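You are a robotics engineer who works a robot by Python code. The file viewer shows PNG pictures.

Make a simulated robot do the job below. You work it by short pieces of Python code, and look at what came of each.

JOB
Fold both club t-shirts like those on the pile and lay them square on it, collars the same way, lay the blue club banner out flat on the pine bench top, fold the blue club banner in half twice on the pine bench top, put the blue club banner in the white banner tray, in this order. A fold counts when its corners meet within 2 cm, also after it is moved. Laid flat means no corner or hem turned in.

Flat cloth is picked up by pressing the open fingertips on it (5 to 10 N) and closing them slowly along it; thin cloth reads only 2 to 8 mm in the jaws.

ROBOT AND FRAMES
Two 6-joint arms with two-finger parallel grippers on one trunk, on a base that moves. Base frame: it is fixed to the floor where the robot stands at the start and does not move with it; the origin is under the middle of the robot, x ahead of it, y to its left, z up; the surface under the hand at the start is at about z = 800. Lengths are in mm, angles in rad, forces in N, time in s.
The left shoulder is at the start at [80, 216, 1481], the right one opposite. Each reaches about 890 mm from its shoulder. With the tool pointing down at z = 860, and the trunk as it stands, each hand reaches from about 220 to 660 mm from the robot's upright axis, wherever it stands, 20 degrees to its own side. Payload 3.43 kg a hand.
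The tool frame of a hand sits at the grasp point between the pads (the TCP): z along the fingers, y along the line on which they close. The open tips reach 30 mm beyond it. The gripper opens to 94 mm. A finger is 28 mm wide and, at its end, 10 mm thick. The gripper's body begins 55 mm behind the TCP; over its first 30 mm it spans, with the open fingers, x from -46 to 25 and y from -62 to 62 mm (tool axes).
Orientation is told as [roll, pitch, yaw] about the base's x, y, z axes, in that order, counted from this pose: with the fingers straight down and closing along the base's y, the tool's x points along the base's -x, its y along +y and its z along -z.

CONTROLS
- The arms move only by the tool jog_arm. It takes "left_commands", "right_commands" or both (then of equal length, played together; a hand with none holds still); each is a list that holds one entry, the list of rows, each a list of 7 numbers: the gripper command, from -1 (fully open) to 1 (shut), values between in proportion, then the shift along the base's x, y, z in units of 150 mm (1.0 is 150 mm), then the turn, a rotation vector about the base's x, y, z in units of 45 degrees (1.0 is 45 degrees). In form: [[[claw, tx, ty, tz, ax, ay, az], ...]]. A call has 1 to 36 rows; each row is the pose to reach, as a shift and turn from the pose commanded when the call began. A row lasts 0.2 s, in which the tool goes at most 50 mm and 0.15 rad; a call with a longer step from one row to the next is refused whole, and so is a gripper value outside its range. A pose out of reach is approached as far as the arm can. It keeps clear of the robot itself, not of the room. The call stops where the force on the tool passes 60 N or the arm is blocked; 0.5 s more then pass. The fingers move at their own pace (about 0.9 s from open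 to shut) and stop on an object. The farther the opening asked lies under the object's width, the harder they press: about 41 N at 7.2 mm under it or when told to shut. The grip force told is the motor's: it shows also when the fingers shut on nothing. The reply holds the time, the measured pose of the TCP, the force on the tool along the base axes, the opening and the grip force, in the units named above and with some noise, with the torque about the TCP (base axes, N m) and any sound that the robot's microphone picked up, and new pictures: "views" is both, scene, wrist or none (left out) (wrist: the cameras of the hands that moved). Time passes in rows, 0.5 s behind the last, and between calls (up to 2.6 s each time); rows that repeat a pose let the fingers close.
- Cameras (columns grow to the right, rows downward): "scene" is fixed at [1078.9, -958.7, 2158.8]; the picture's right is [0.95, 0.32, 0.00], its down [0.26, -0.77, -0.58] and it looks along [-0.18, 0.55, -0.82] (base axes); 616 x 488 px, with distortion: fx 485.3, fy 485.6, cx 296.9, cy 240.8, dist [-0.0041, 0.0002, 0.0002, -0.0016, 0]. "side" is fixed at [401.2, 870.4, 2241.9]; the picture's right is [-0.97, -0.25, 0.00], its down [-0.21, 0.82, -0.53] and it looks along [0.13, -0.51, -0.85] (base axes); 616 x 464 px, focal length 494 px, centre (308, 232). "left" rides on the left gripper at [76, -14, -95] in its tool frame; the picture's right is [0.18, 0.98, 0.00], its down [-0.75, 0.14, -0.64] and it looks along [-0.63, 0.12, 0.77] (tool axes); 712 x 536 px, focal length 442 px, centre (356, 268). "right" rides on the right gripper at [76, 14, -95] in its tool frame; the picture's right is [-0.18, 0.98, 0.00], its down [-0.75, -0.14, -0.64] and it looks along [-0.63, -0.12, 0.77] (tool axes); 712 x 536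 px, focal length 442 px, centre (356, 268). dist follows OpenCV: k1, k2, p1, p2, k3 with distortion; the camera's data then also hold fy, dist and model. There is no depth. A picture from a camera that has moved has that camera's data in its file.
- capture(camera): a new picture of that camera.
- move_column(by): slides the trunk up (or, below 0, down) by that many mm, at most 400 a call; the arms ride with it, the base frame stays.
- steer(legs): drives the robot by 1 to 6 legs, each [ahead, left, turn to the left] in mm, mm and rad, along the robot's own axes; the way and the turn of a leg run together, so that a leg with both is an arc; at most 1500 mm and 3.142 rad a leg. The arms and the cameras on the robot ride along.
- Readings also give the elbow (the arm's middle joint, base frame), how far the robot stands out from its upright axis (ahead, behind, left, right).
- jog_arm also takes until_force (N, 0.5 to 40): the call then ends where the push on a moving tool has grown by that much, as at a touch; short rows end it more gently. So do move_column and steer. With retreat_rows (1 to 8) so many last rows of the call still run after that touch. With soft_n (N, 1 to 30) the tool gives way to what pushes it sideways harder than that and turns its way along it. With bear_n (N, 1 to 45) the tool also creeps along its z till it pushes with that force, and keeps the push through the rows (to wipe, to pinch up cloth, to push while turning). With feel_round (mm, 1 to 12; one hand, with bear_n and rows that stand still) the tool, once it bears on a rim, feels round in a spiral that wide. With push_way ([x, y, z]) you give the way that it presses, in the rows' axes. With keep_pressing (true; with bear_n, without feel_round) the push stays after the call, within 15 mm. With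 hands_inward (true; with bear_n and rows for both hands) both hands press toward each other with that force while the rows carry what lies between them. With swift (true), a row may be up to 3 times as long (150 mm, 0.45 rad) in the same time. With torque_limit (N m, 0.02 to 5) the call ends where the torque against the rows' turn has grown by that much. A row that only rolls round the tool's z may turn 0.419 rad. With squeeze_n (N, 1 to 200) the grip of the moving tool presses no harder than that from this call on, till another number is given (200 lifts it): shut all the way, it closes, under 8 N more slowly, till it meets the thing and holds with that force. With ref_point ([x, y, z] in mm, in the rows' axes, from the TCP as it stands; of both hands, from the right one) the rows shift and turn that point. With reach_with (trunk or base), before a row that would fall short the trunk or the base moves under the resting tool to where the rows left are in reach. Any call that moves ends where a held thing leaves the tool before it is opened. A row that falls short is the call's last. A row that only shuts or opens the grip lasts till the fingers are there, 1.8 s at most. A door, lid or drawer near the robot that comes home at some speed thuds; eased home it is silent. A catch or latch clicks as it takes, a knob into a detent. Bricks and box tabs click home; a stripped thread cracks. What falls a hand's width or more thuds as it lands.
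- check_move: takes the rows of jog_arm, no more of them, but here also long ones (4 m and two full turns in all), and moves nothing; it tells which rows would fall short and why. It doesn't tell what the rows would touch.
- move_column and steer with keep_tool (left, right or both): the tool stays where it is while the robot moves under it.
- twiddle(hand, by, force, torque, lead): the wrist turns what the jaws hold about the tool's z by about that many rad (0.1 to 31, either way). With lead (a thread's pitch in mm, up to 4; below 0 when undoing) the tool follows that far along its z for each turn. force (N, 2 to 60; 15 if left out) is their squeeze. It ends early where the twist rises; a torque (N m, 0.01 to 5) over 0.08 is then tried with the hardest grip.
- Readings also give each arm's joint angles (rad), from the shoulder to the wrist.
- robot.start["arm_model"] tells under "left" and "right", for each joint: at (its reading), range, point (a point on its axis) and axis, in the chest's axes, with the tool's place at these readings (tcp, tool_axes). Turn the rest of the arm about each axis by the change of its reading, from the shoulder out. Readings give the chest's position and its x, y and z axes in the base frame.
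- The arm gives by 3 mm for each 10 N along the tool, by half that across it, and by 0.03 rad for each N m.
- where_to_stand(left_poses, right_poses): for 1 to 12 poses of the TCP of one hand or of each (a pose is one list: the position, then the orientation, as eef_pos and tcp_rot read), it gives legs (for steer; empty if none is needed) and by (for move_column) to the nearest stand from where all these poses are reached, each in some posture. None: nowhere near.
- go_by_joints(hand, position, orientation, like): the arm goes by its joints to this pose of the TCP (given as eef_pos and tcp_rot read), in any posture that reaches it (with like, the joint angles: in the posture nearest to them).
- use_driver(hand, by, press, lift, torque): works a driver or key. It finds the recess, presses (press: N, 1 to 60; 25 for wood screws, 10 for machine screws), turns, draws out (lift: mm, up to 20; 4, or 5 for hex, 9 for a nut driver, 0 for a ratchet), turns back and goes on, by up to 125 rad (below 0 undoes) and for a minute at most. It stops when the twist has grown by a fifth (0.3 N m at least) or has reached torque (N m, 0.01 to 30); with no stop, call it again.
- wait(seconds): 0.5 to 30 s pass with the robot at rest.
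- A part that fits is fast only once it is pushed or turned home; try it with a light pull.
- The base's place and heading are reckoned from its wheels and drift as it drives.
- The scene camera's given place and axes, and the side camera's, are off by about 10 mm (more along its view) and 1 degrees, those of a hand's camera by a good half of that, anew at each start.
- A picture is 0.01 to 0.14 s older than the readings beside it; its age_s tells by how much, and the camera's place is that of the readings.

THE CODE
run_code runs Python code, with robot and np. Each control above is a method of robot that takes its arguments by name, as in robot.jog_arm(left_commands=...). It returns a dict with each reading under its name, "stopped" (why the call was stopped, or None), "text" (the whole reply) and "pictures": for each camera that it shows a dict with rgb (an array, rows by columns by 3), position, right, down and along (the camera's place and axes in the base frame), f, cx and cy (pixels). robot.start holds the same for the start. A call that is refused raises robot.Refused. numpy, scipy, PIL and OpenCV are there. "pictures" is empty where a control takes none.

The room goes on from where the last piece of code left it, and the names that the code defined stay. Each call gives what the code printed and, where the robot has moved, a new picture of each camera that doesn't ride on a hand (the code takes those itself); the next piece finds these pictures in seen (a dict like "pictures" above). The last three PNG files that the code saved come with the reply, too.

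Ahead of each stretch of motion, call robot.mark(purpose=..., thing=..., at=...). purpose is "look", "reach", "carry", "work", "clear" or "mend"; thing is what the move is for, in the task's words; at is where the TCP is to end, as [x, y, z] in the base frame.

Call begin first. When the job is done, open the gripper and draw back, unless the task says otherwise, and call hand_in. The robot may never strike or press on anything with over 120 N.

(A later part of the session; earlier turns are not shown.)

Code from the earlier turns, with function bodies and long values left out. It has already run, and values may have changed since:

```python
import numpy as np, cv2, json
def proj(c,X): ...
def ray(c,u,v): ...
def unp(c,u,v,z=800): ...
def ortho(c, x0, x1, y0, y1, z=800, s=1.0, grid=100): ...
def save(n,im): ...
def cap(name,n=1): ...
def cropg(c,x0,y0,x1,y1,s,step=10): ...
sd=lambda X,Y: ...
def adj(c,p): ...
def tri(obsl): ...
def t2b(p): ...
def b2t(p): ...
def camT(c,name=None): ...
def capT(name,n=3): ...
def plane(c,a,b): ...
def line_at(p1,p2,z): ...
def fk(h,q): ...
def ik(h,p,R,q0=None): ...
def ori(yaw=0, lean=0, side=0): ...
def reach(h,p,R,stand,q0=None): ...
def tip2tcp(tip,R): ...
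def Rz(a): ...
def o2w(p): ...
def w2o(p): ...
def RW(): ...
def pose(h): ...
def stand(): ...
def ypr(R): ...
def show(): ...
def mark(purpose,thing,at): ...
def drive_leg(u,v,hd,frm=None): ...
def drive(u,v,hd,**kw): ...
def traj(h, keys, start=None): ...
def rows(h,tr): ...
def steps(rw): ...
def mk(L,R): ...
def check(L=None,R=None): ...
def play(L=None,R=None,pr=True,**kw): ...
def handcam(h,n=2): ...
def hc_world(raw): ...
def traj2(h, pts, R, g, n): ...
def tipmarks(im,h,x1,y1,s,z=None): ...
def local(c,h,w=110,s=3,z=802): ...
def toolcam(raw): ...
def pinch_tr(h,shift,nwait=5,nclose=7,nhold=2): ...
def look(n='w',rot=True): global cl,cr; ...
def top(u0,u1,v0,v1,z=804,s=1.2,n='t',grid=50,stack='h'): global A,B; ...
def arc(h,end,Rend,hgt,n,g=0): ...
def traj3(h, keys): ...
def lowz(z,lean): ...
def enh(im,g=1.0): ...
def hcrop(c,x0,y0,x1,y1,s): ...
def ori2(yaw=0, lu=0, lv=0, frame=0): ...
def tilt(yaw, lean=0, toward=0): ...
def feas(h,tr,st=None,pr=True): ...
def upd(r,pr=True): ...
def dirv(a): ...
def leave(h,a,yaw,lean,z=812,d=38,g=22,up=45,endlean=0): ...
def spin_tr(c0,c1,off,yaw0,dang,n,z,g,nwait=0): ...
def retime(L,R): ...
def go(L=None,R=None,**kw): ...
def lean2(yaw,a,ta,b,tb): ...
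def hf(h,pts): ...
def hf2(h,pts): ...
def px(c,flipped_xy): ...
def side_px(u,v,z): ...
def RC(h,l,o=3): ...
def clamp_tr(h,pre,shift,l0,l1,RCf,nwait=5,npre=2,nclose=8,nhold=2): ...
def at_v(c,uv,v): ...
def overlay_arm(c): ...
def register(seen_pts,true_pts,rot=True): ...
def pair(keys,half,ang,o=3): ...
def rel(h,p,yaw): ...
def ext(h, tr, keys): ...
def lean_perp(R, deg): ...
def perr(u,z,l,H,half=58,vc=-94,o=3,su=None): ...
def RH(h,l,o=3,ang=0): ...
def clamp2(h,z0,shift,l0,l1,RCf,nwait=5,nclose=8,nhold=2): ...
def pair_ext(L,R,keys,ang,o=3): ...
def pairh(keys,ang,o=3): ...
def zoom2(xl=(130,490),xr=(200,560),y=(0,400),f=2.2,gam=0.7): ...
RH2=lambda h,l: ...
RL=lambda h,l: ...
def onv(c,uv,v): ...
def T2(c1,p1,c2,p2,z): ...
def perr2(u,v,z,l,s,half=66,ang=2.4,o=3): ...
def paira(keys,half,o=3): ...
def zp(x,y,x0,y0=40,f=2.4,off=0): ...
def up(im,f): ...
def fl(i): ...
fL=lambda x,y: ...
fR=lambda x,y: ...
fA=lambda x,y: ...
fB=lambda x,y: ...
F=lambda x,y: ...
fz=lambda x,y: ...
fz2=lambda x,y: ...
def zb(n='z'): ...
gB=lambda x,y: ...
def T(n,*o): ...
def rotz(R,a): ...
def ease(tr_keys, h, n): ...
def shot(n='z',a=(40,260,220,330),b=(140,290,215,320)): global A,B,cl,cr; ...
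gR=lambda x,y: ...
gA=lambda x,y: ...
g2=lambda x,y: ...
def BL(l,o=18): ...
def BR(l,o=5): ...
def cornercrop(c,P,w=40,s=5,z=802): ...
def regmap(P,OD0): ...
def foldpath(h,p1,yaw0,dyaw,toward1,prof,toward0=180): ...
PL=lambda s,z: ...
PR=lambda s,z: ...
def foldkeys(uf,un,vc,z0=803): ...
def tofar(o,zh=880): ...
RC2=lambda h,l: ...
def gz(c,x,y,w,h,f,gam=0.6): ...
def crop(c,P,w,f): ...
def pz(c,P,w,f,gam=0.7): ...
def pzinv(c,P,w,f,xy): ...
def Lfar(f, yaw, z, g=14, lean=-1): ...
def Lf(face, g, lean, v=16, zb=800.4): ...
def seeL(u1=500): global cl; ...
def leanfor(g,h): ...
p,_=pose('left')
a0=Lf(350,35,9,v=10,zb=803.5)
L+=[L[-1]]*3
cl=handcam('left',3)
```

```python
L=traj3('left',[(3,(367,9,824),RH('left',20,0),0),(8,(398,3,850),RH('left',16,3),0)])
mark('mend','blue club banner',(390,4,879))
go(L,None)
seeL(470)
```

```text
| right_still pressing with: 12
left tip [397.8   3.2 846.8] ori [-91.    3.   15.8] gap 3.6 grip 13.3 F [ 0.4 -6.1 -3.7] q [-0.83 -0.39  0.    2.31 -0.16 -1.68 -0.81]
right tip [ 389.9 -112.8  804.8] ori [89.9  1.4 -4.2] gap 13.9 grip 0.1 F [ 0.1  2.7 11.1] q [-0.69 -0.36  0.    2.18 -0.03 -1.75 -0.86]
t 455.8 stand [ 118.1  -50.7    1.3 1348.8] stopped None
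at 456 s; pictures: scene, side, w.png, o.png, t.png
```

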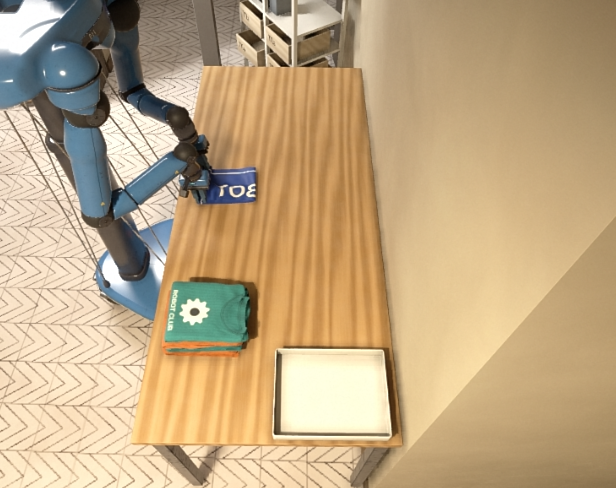

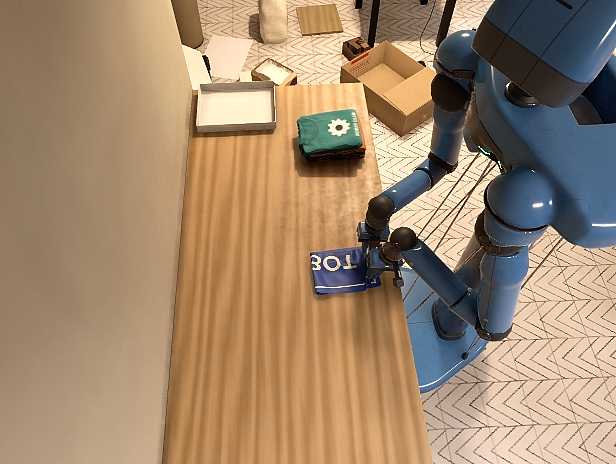

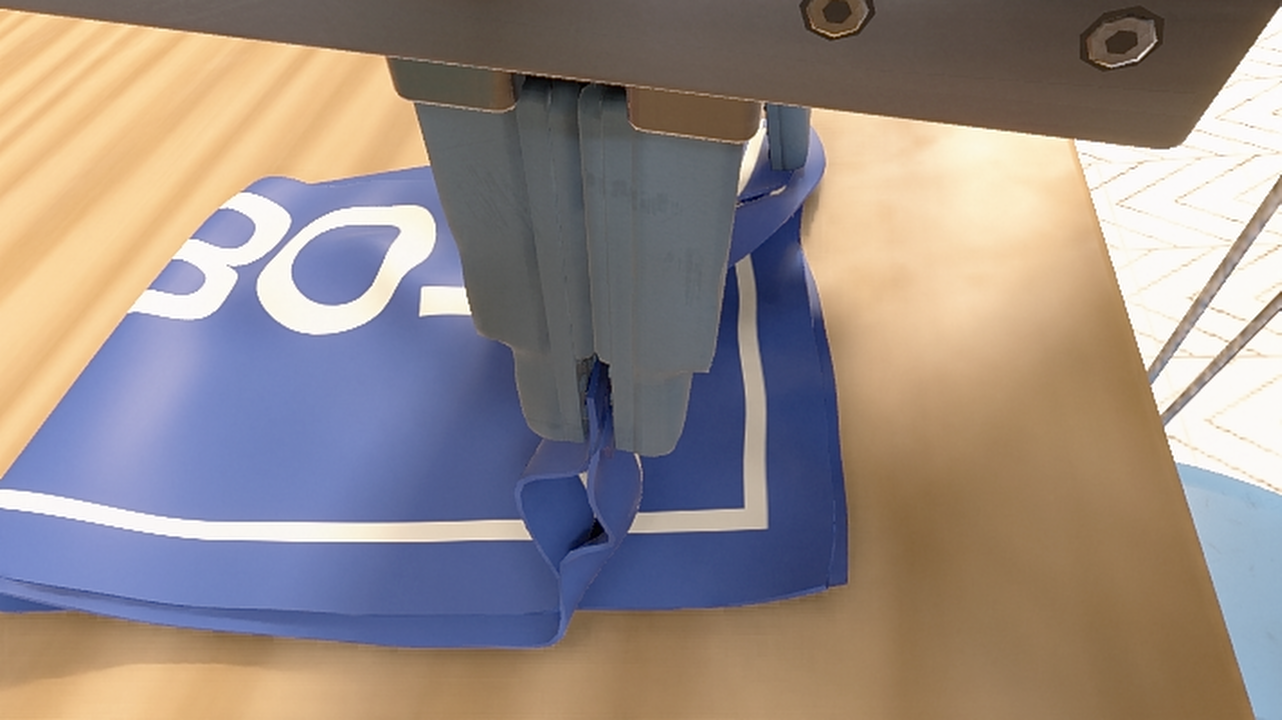

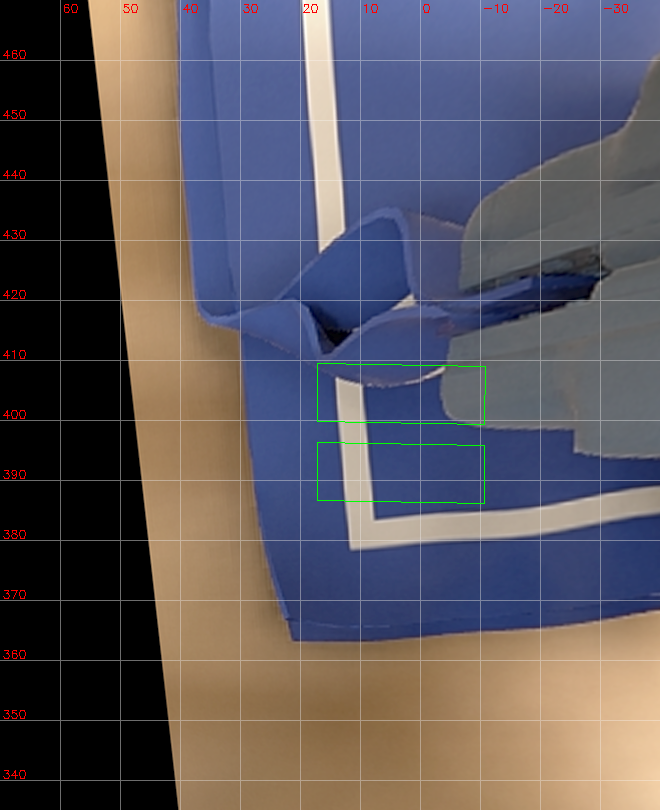

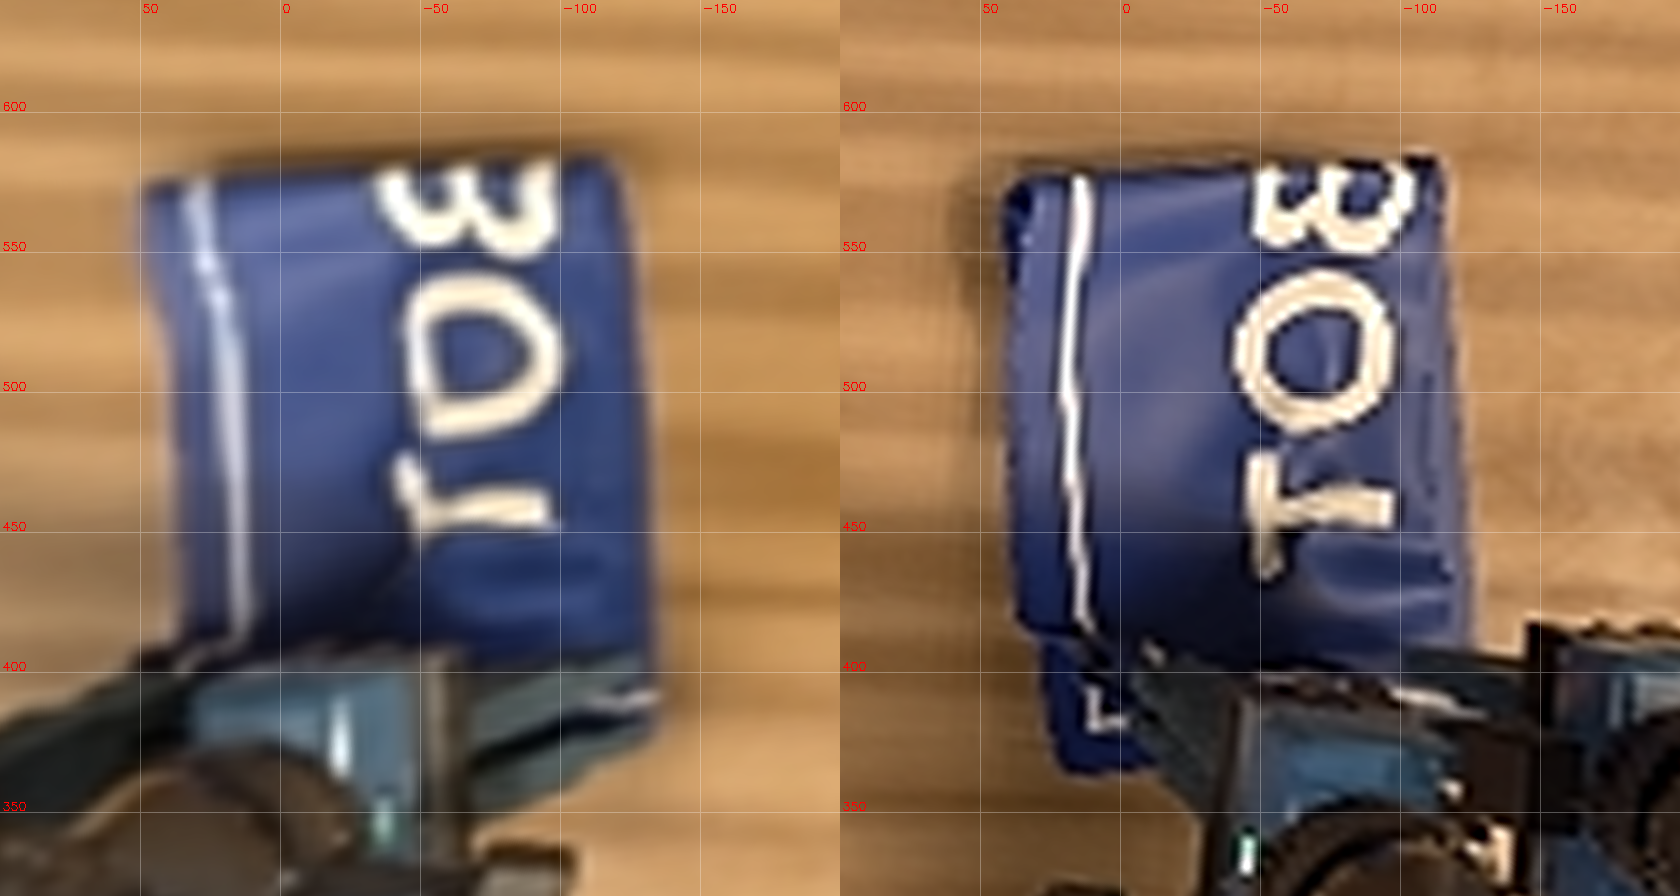

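```python
L=traj3('left',[(3,(376,4,830),RH('left',16,2),0),(6,(366,4,815),RH('left',15,2),0),(9,(376,2.5,813),RH('left',13,2),0),(12,(387,1.5,813),RH('left',11,2),0)])
mark('mend','blue club banner',(381,2,842))
go(L,None)
seeL(500)
```

```text
| right_still pressing with: 12
left tip [387.    2.2 813.7] ori [-90.3   2.   11. ] gap 3.6 grip 13.1 F [ 0.7 -0.1  1.5] q [-0.83 -0.38  0.    2.21 -0.11 -1.67 -0.79]
right tip [ 389.7 -112.9  804.7] ori [90.   1.2 -4.2] gap 13.9 grip 0.2 F [ 0.4  1.6 11.7] q [-0.69 -0.36  0.    2.18 -0.03 -1.75 -0.86]
t 458.6 stand [ 118.1  -50.7    1.3 1348.8] stopped None
at 459 s; pictures: scene, side, w.png, o.png, t.png
```

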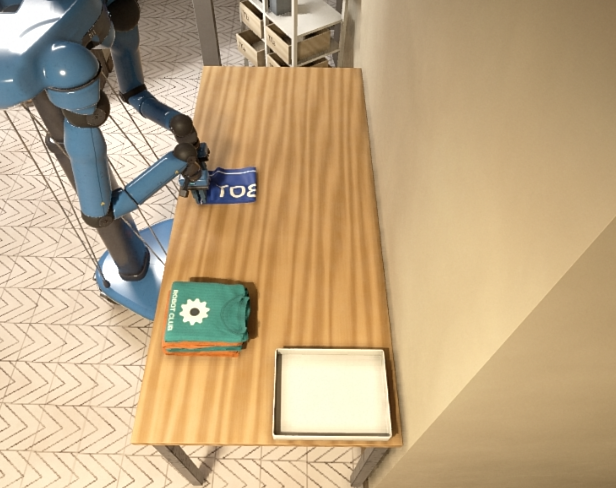

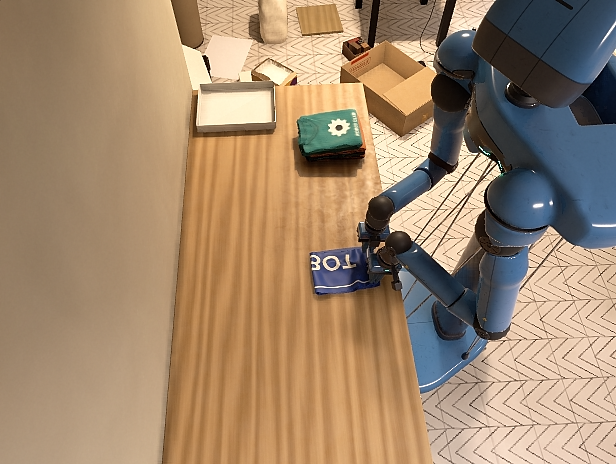

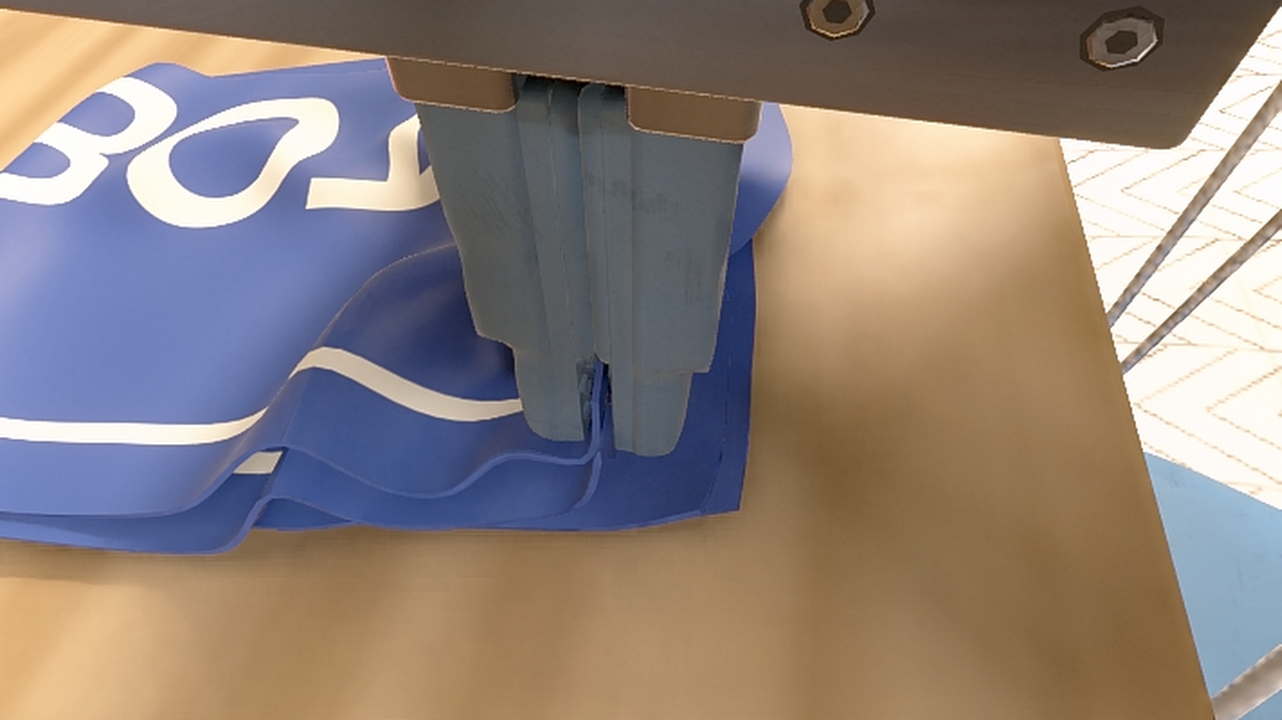

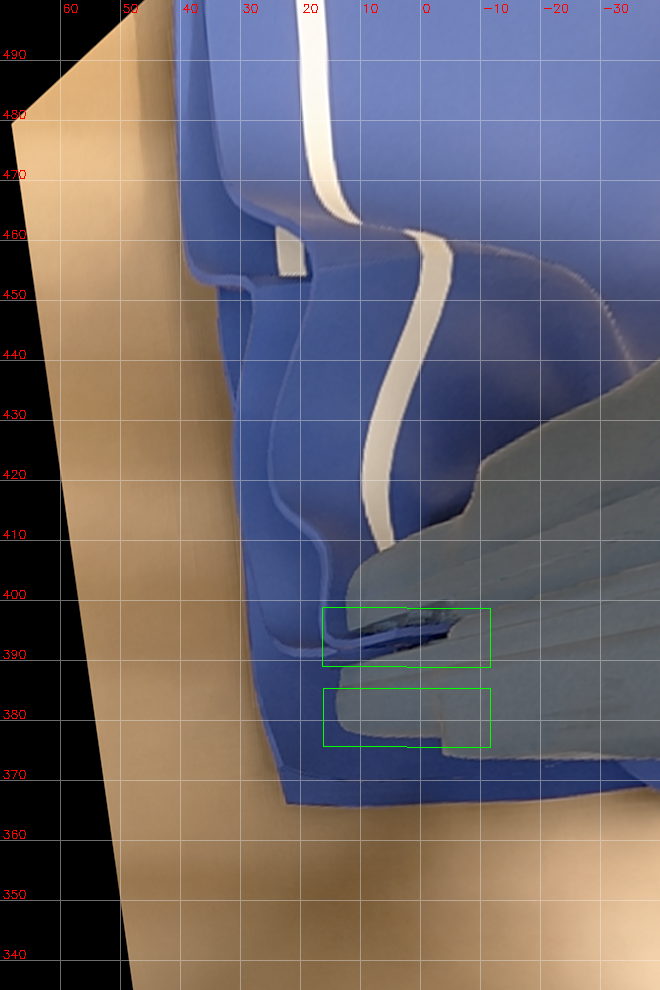

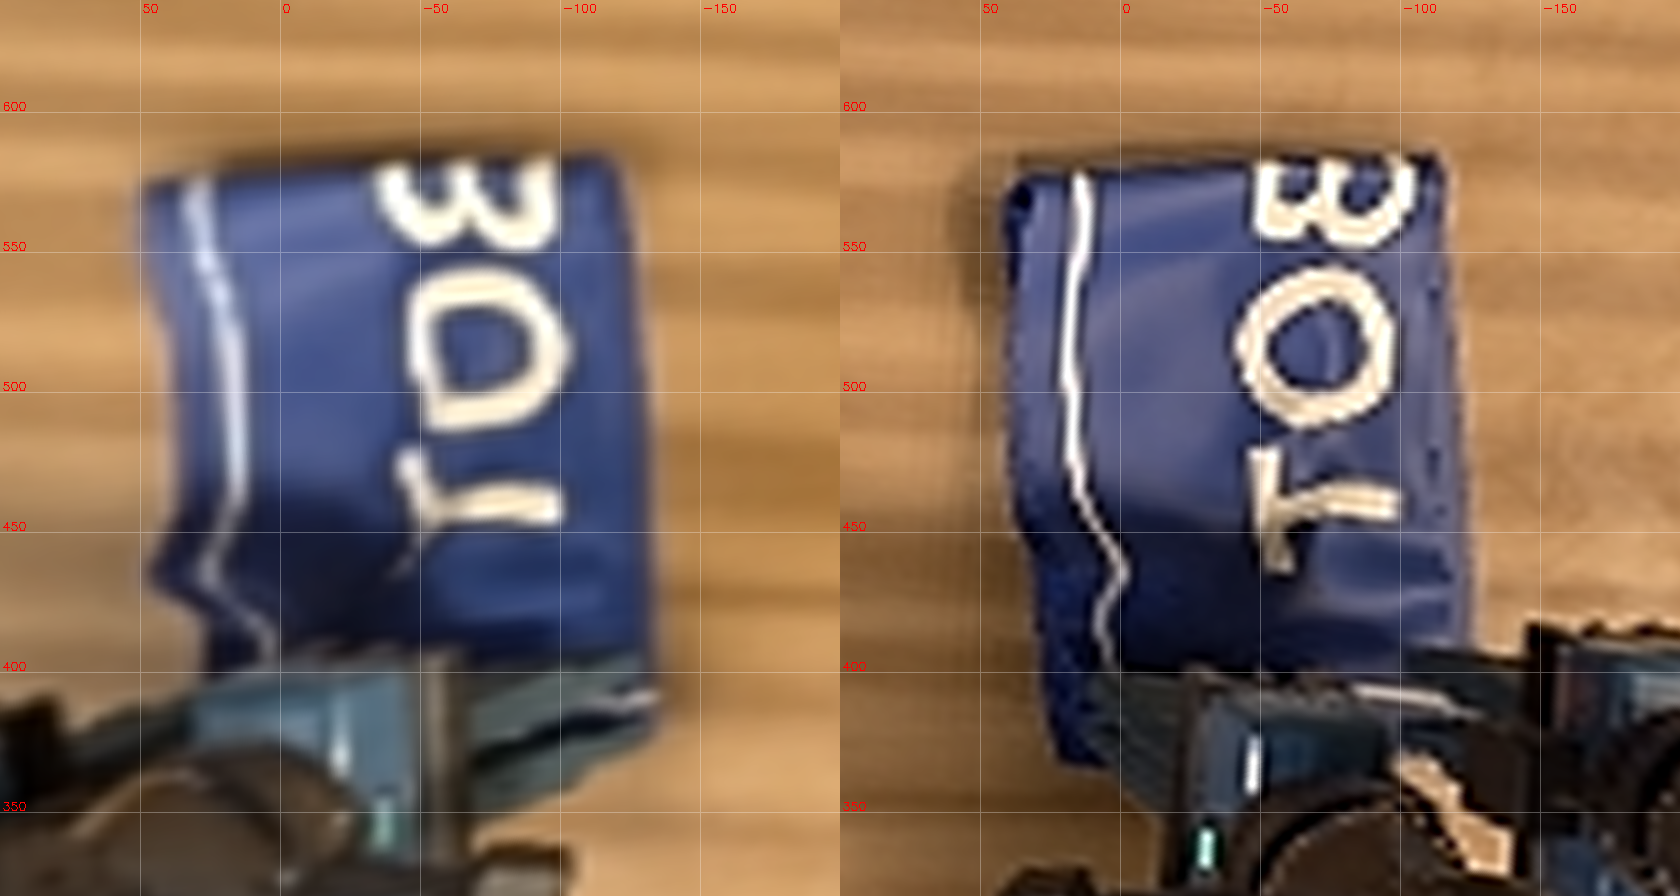

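```python
L=[(np.array([389,2.5,812]),RH('left',9,2),0),(np.array([390.5,2.5,809]),RH('left',7,1),0)]+[(np.array([390.5,2.5,806]),RH('left',6,1),0)]*4
mark('mend','blue club banner',(387,2,836))
go(L,None,bear_n=11,keep_pressing=True)
dz=4.5
R=traj3('right',[(2,(390,-114,822+dz),RH('right',5,1),14),(5,(455,-118,852+dz),RH('right',7,1),14),(8,(522,-85,855+dz),RH('right',3,0),14),(11,(520,5,840+dz),RH('right',0,0,3),14),(14,(518,18,813+dz),RH('right',0,0,4),14)])
mark('mend','blue club banner',(518,18,843))
go(None,R)
seeL(560)
```

```text
| left_mean force: [2.57, 1.39, 12.83] | left_still pressing with: 11 | right_mean force: [0.98, 1.44, 11.73] | right_still pressing with: 12
left tip [391.3   2.3 804.7] ori [-90.2   1.    6.2] gap 3.6 grip 13.5 F [ 3.   1.1 12.1] q [-0.76 -0.32  0.    2.15 -0.06 -1.74 -0.84]
right tip [ 389.6 -112.9  804.7] ori [89.9  1.2 -4.3] gap 13.9 grip 0.0 F [ 1.4  1.3 11.7] q [-0.69 -0.36  0.    2.18 -0.03 -1.75 -0.86]
t 460.1 stand [ 118.1  -50.7    1.3 1348.8] stopped None
  | left_still pressing with: 11
left tip [391.3   2.3 804.7] ori [-90.2   0.9   6.1] gap 3.6 grip 13.3 F [ 1.9  1.4 12. ] q [-0.76 -0.32  0.    2.15 -0.06 -1.74 -0.84]
right tip [517.1  16.5 812.4] ori [94.3 -0.4  0.5] gap 14.2 grip 0.0 F [ 0.2  0.1 -0.5] q [-0.71  0.2   0.    1.63  0.   -1.84 -0.92]
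t 463.3 stand [ 118.1  -50.7    1.3 1348.8] stopped None
at 463 s; pictures: scene, side, w.png, o.png, t.png
```

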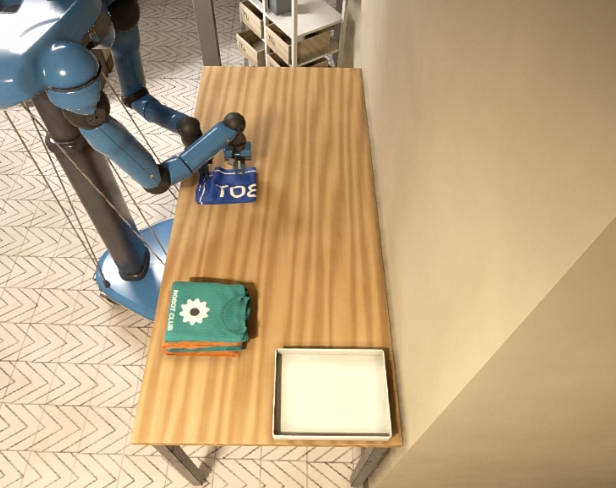

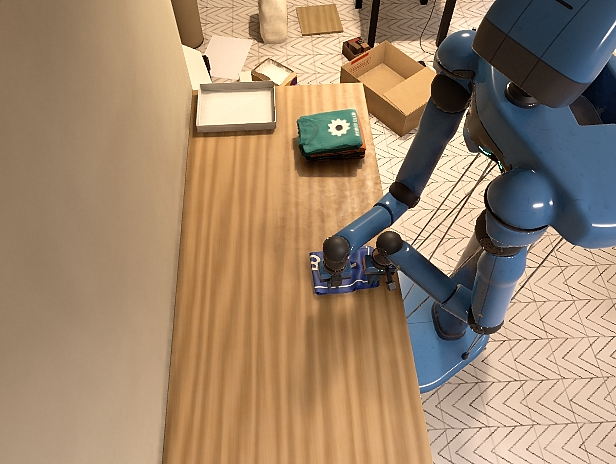

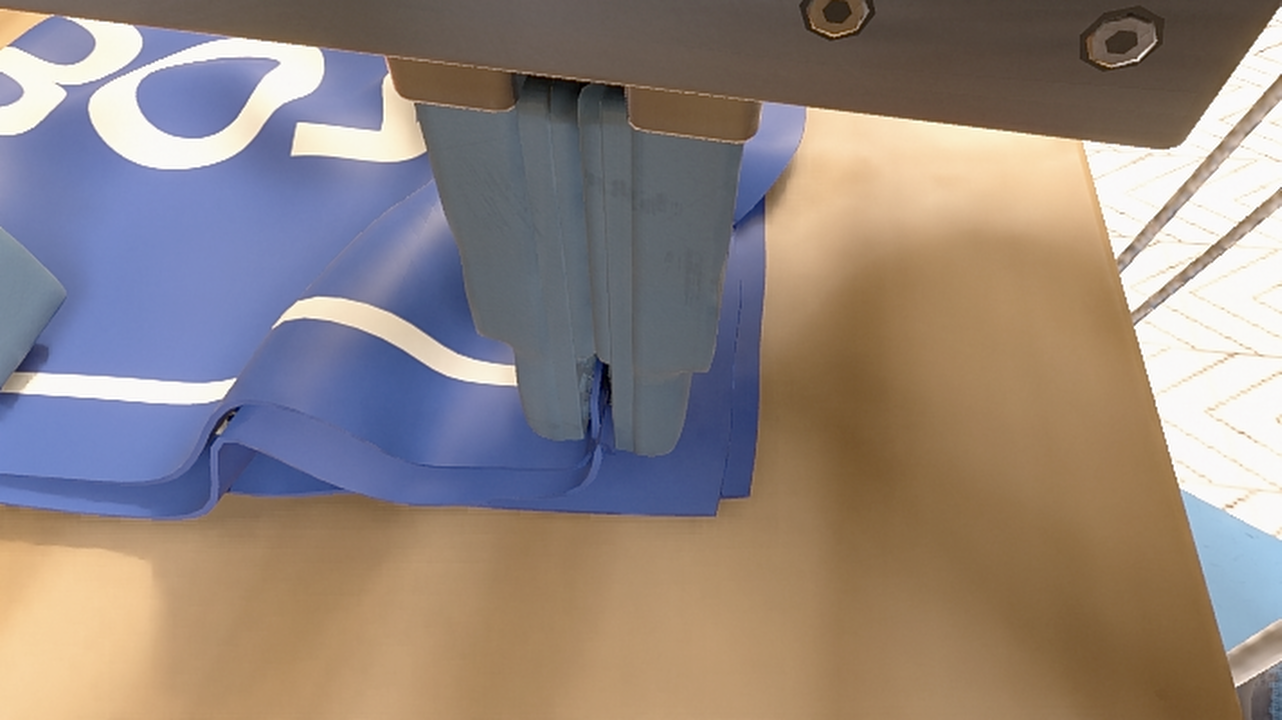

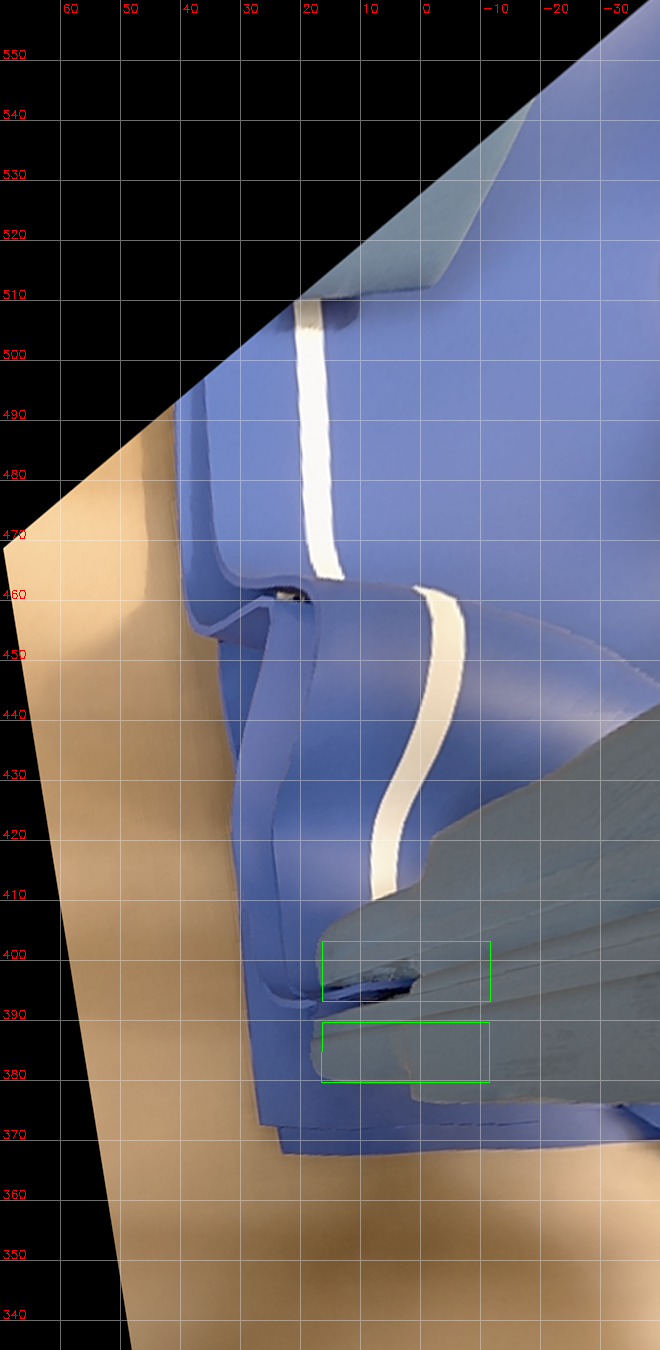

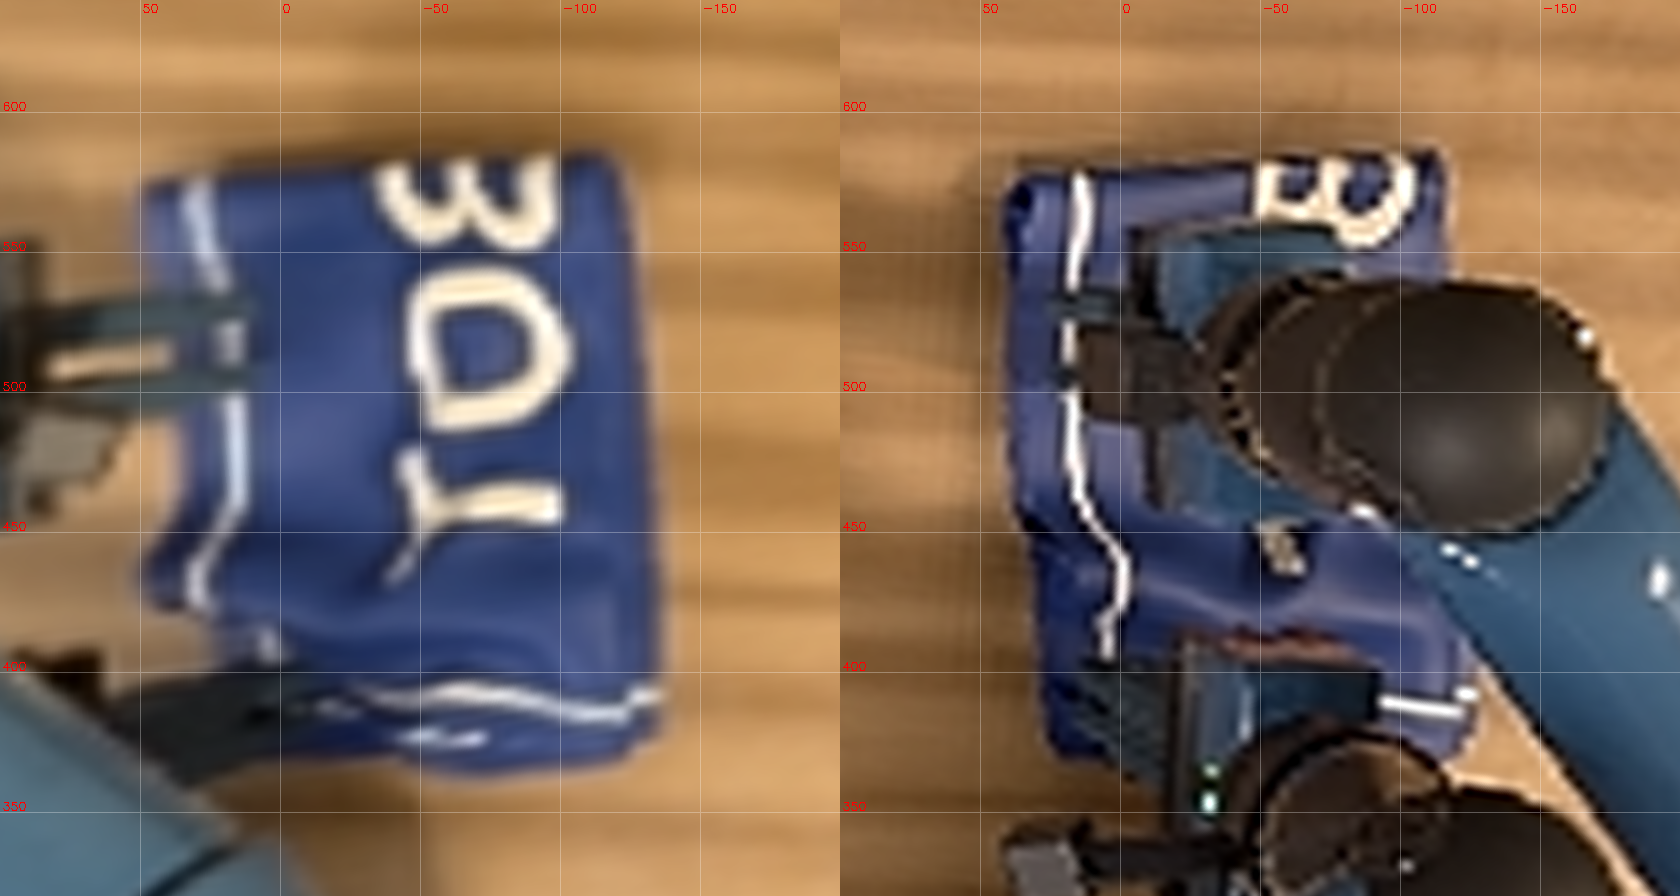

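```python
Rr=RH('right',0,0,4)
R=[(np.array([517,17,z]),Rr,14) for z in (808,806,806,806)]+[(np.array([517+32*s,17+1*s,806]),Rr,14) for s in np.arange(1,9)/8]
mark('mend','blue club banner',(549,18,836))
go(None,R,bear_n=2.5)
seeL(560)
```

```text
| left_still pressing with: 11
left tip [391.5   2.2 804.7] ori [-90.2   0.9   6.2] gap 3.6 grip 13.6 F [ 3.5  1.6 11.3] q [-0.76 -0.32  0.    2.15 -0.06 -1.74 -0.84]
right tip [548.1  18.6 805.2] ori [93.9  0.2 -0. ] gap 14.2 grip 0.1 F [-3.2 -1.6  2.5] q [-0.66  0.26  0.    1.52  0.   -1.78 -0.95]
t 466.1 stand [ 118.1  -50.7    1.3 1348.8] stopped None
at 466 s; pictures: scene, side, w.png, o.png, t.png
```

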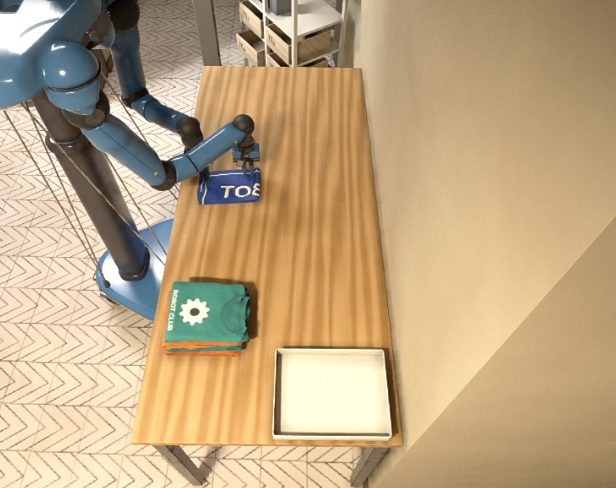

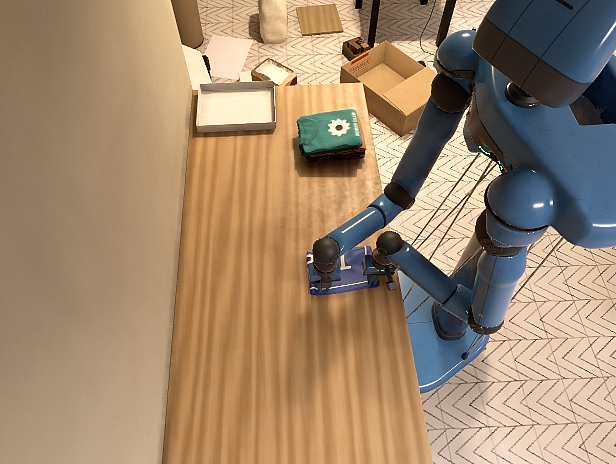

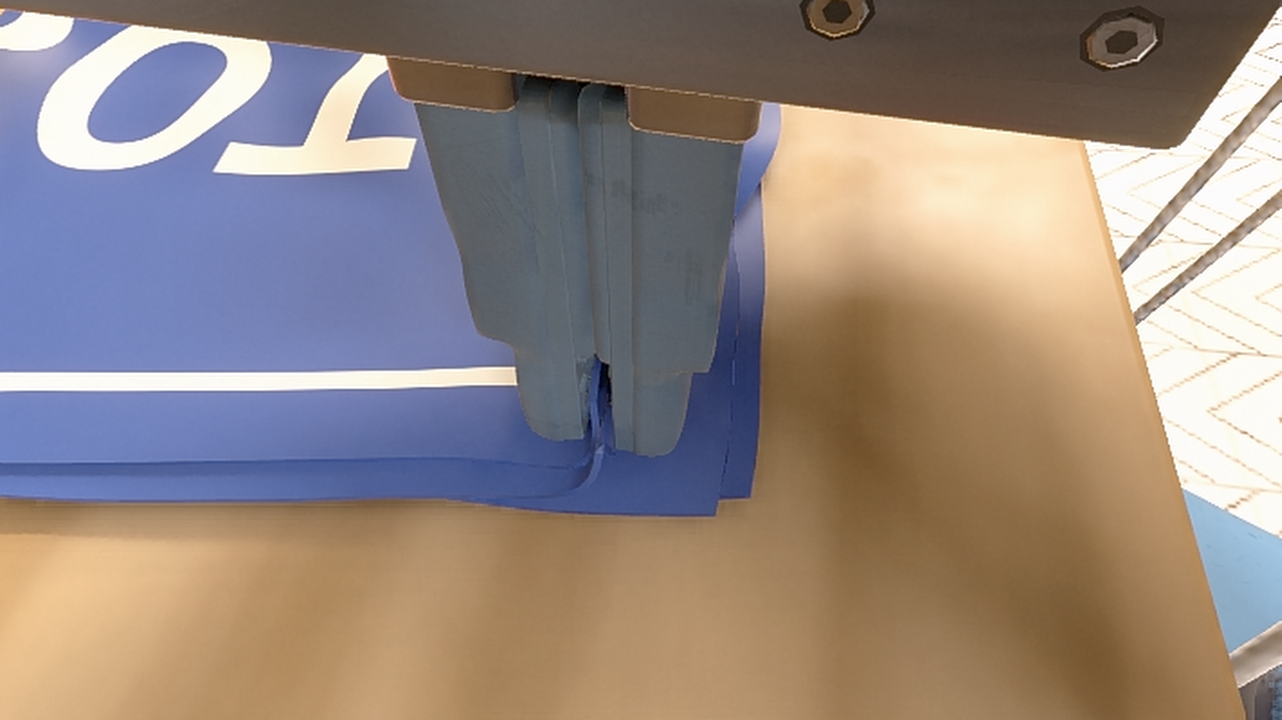

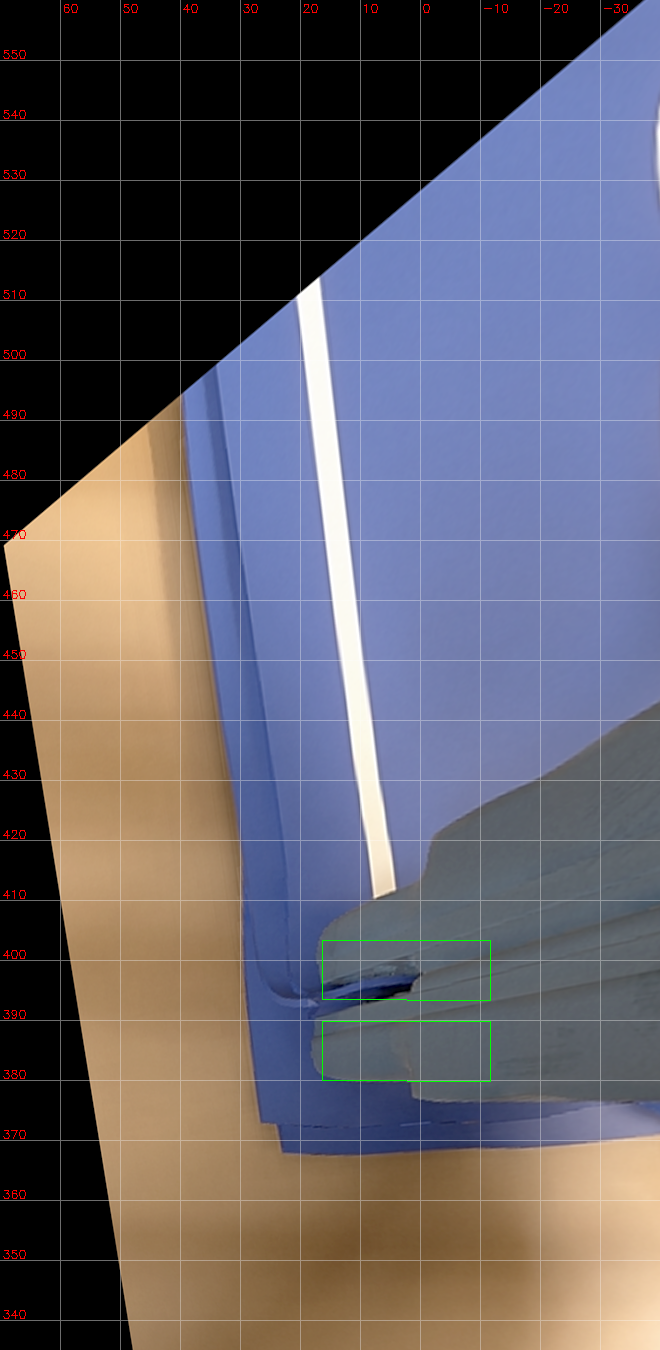

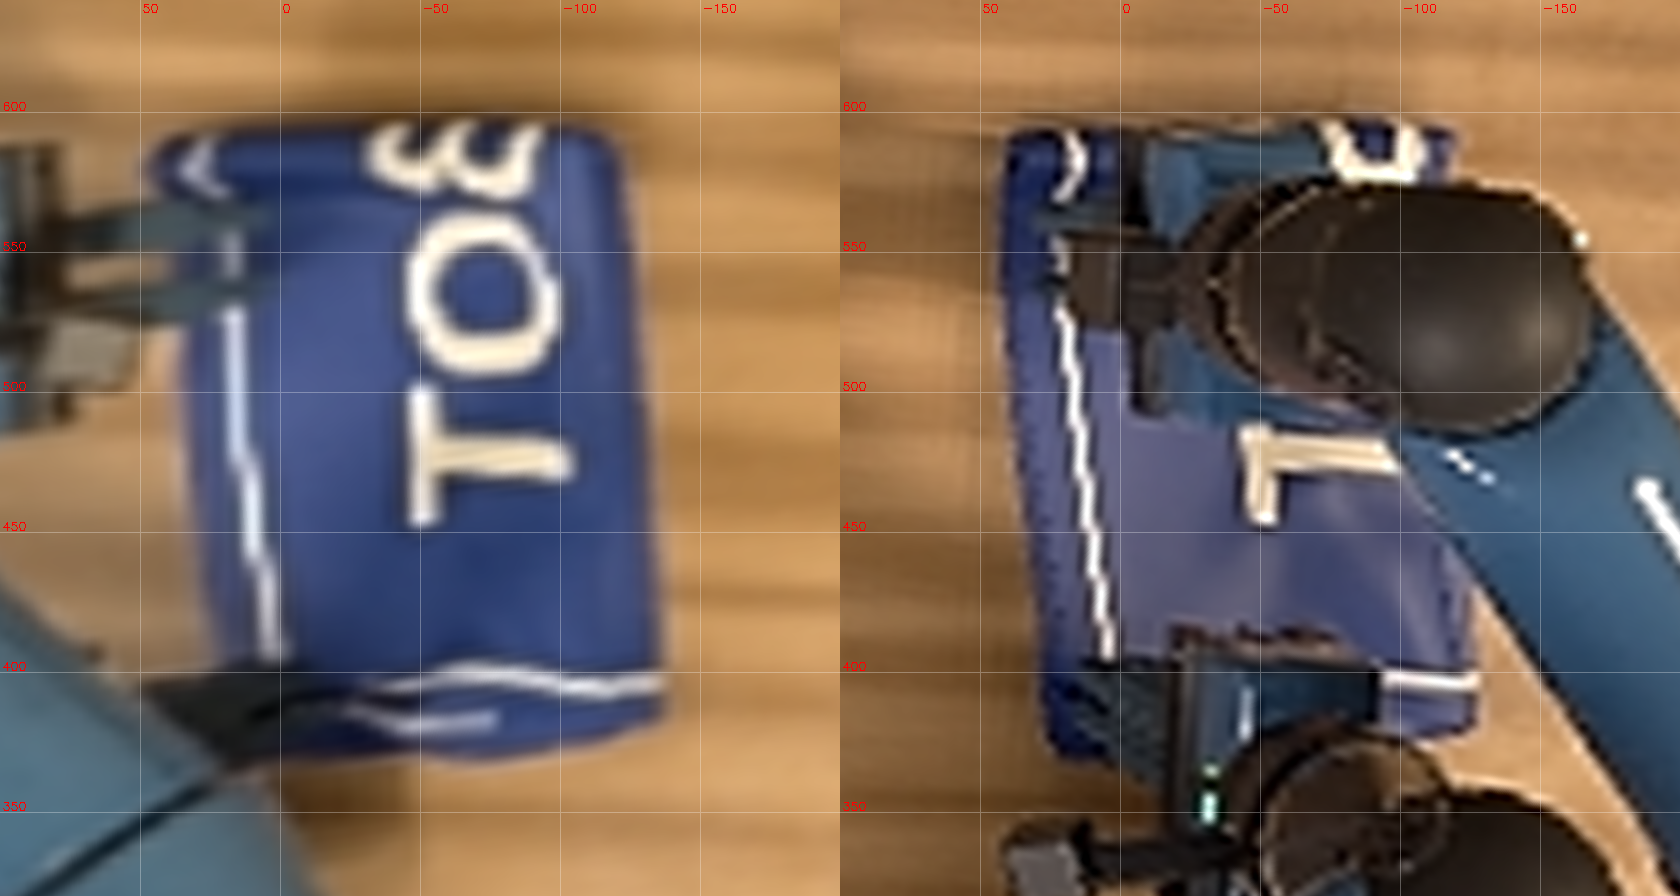

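```python
dz=4
L=traj3('left',[(2,(391,3,816+dz),RH('left',8,1),0),(3,(385,3,816+dz),RH('left',7,1),15),(6,(372,3.5,816+dz),RH('left',5,1),42),(8,(368,4,817+dz),RH('left',5,1),50),(12,(372,22,845+dz),RH('left',9,5),66)])
mark('clear','blue club banner',(367,25,875))
go(L,None)
seeL(470)
```

```text
left tip [372.1  21.6 845.3] ori [-90.6   4.9   8.9] gap 66.0 grip 0.1 F [ 0.8 -2.2 -0.2] q [-0.73 -0.44  0.    2.35 -0.04 -1.74 -0.87]
right tip [549.5  18.5 805.3] ori [93.8  0.2 -0.2] gap 13.9 grip 0.1 F [-0.9 -1.2  1.5] q [-0.66  0.26  0.    1.52  0.   -1.78 -0.95]
t 468.9 stand [ 118.1  -50.7    1.3 1348.8] stopped None
at 469 s; pictures: scene, side, w.png, o.png, t.png
```

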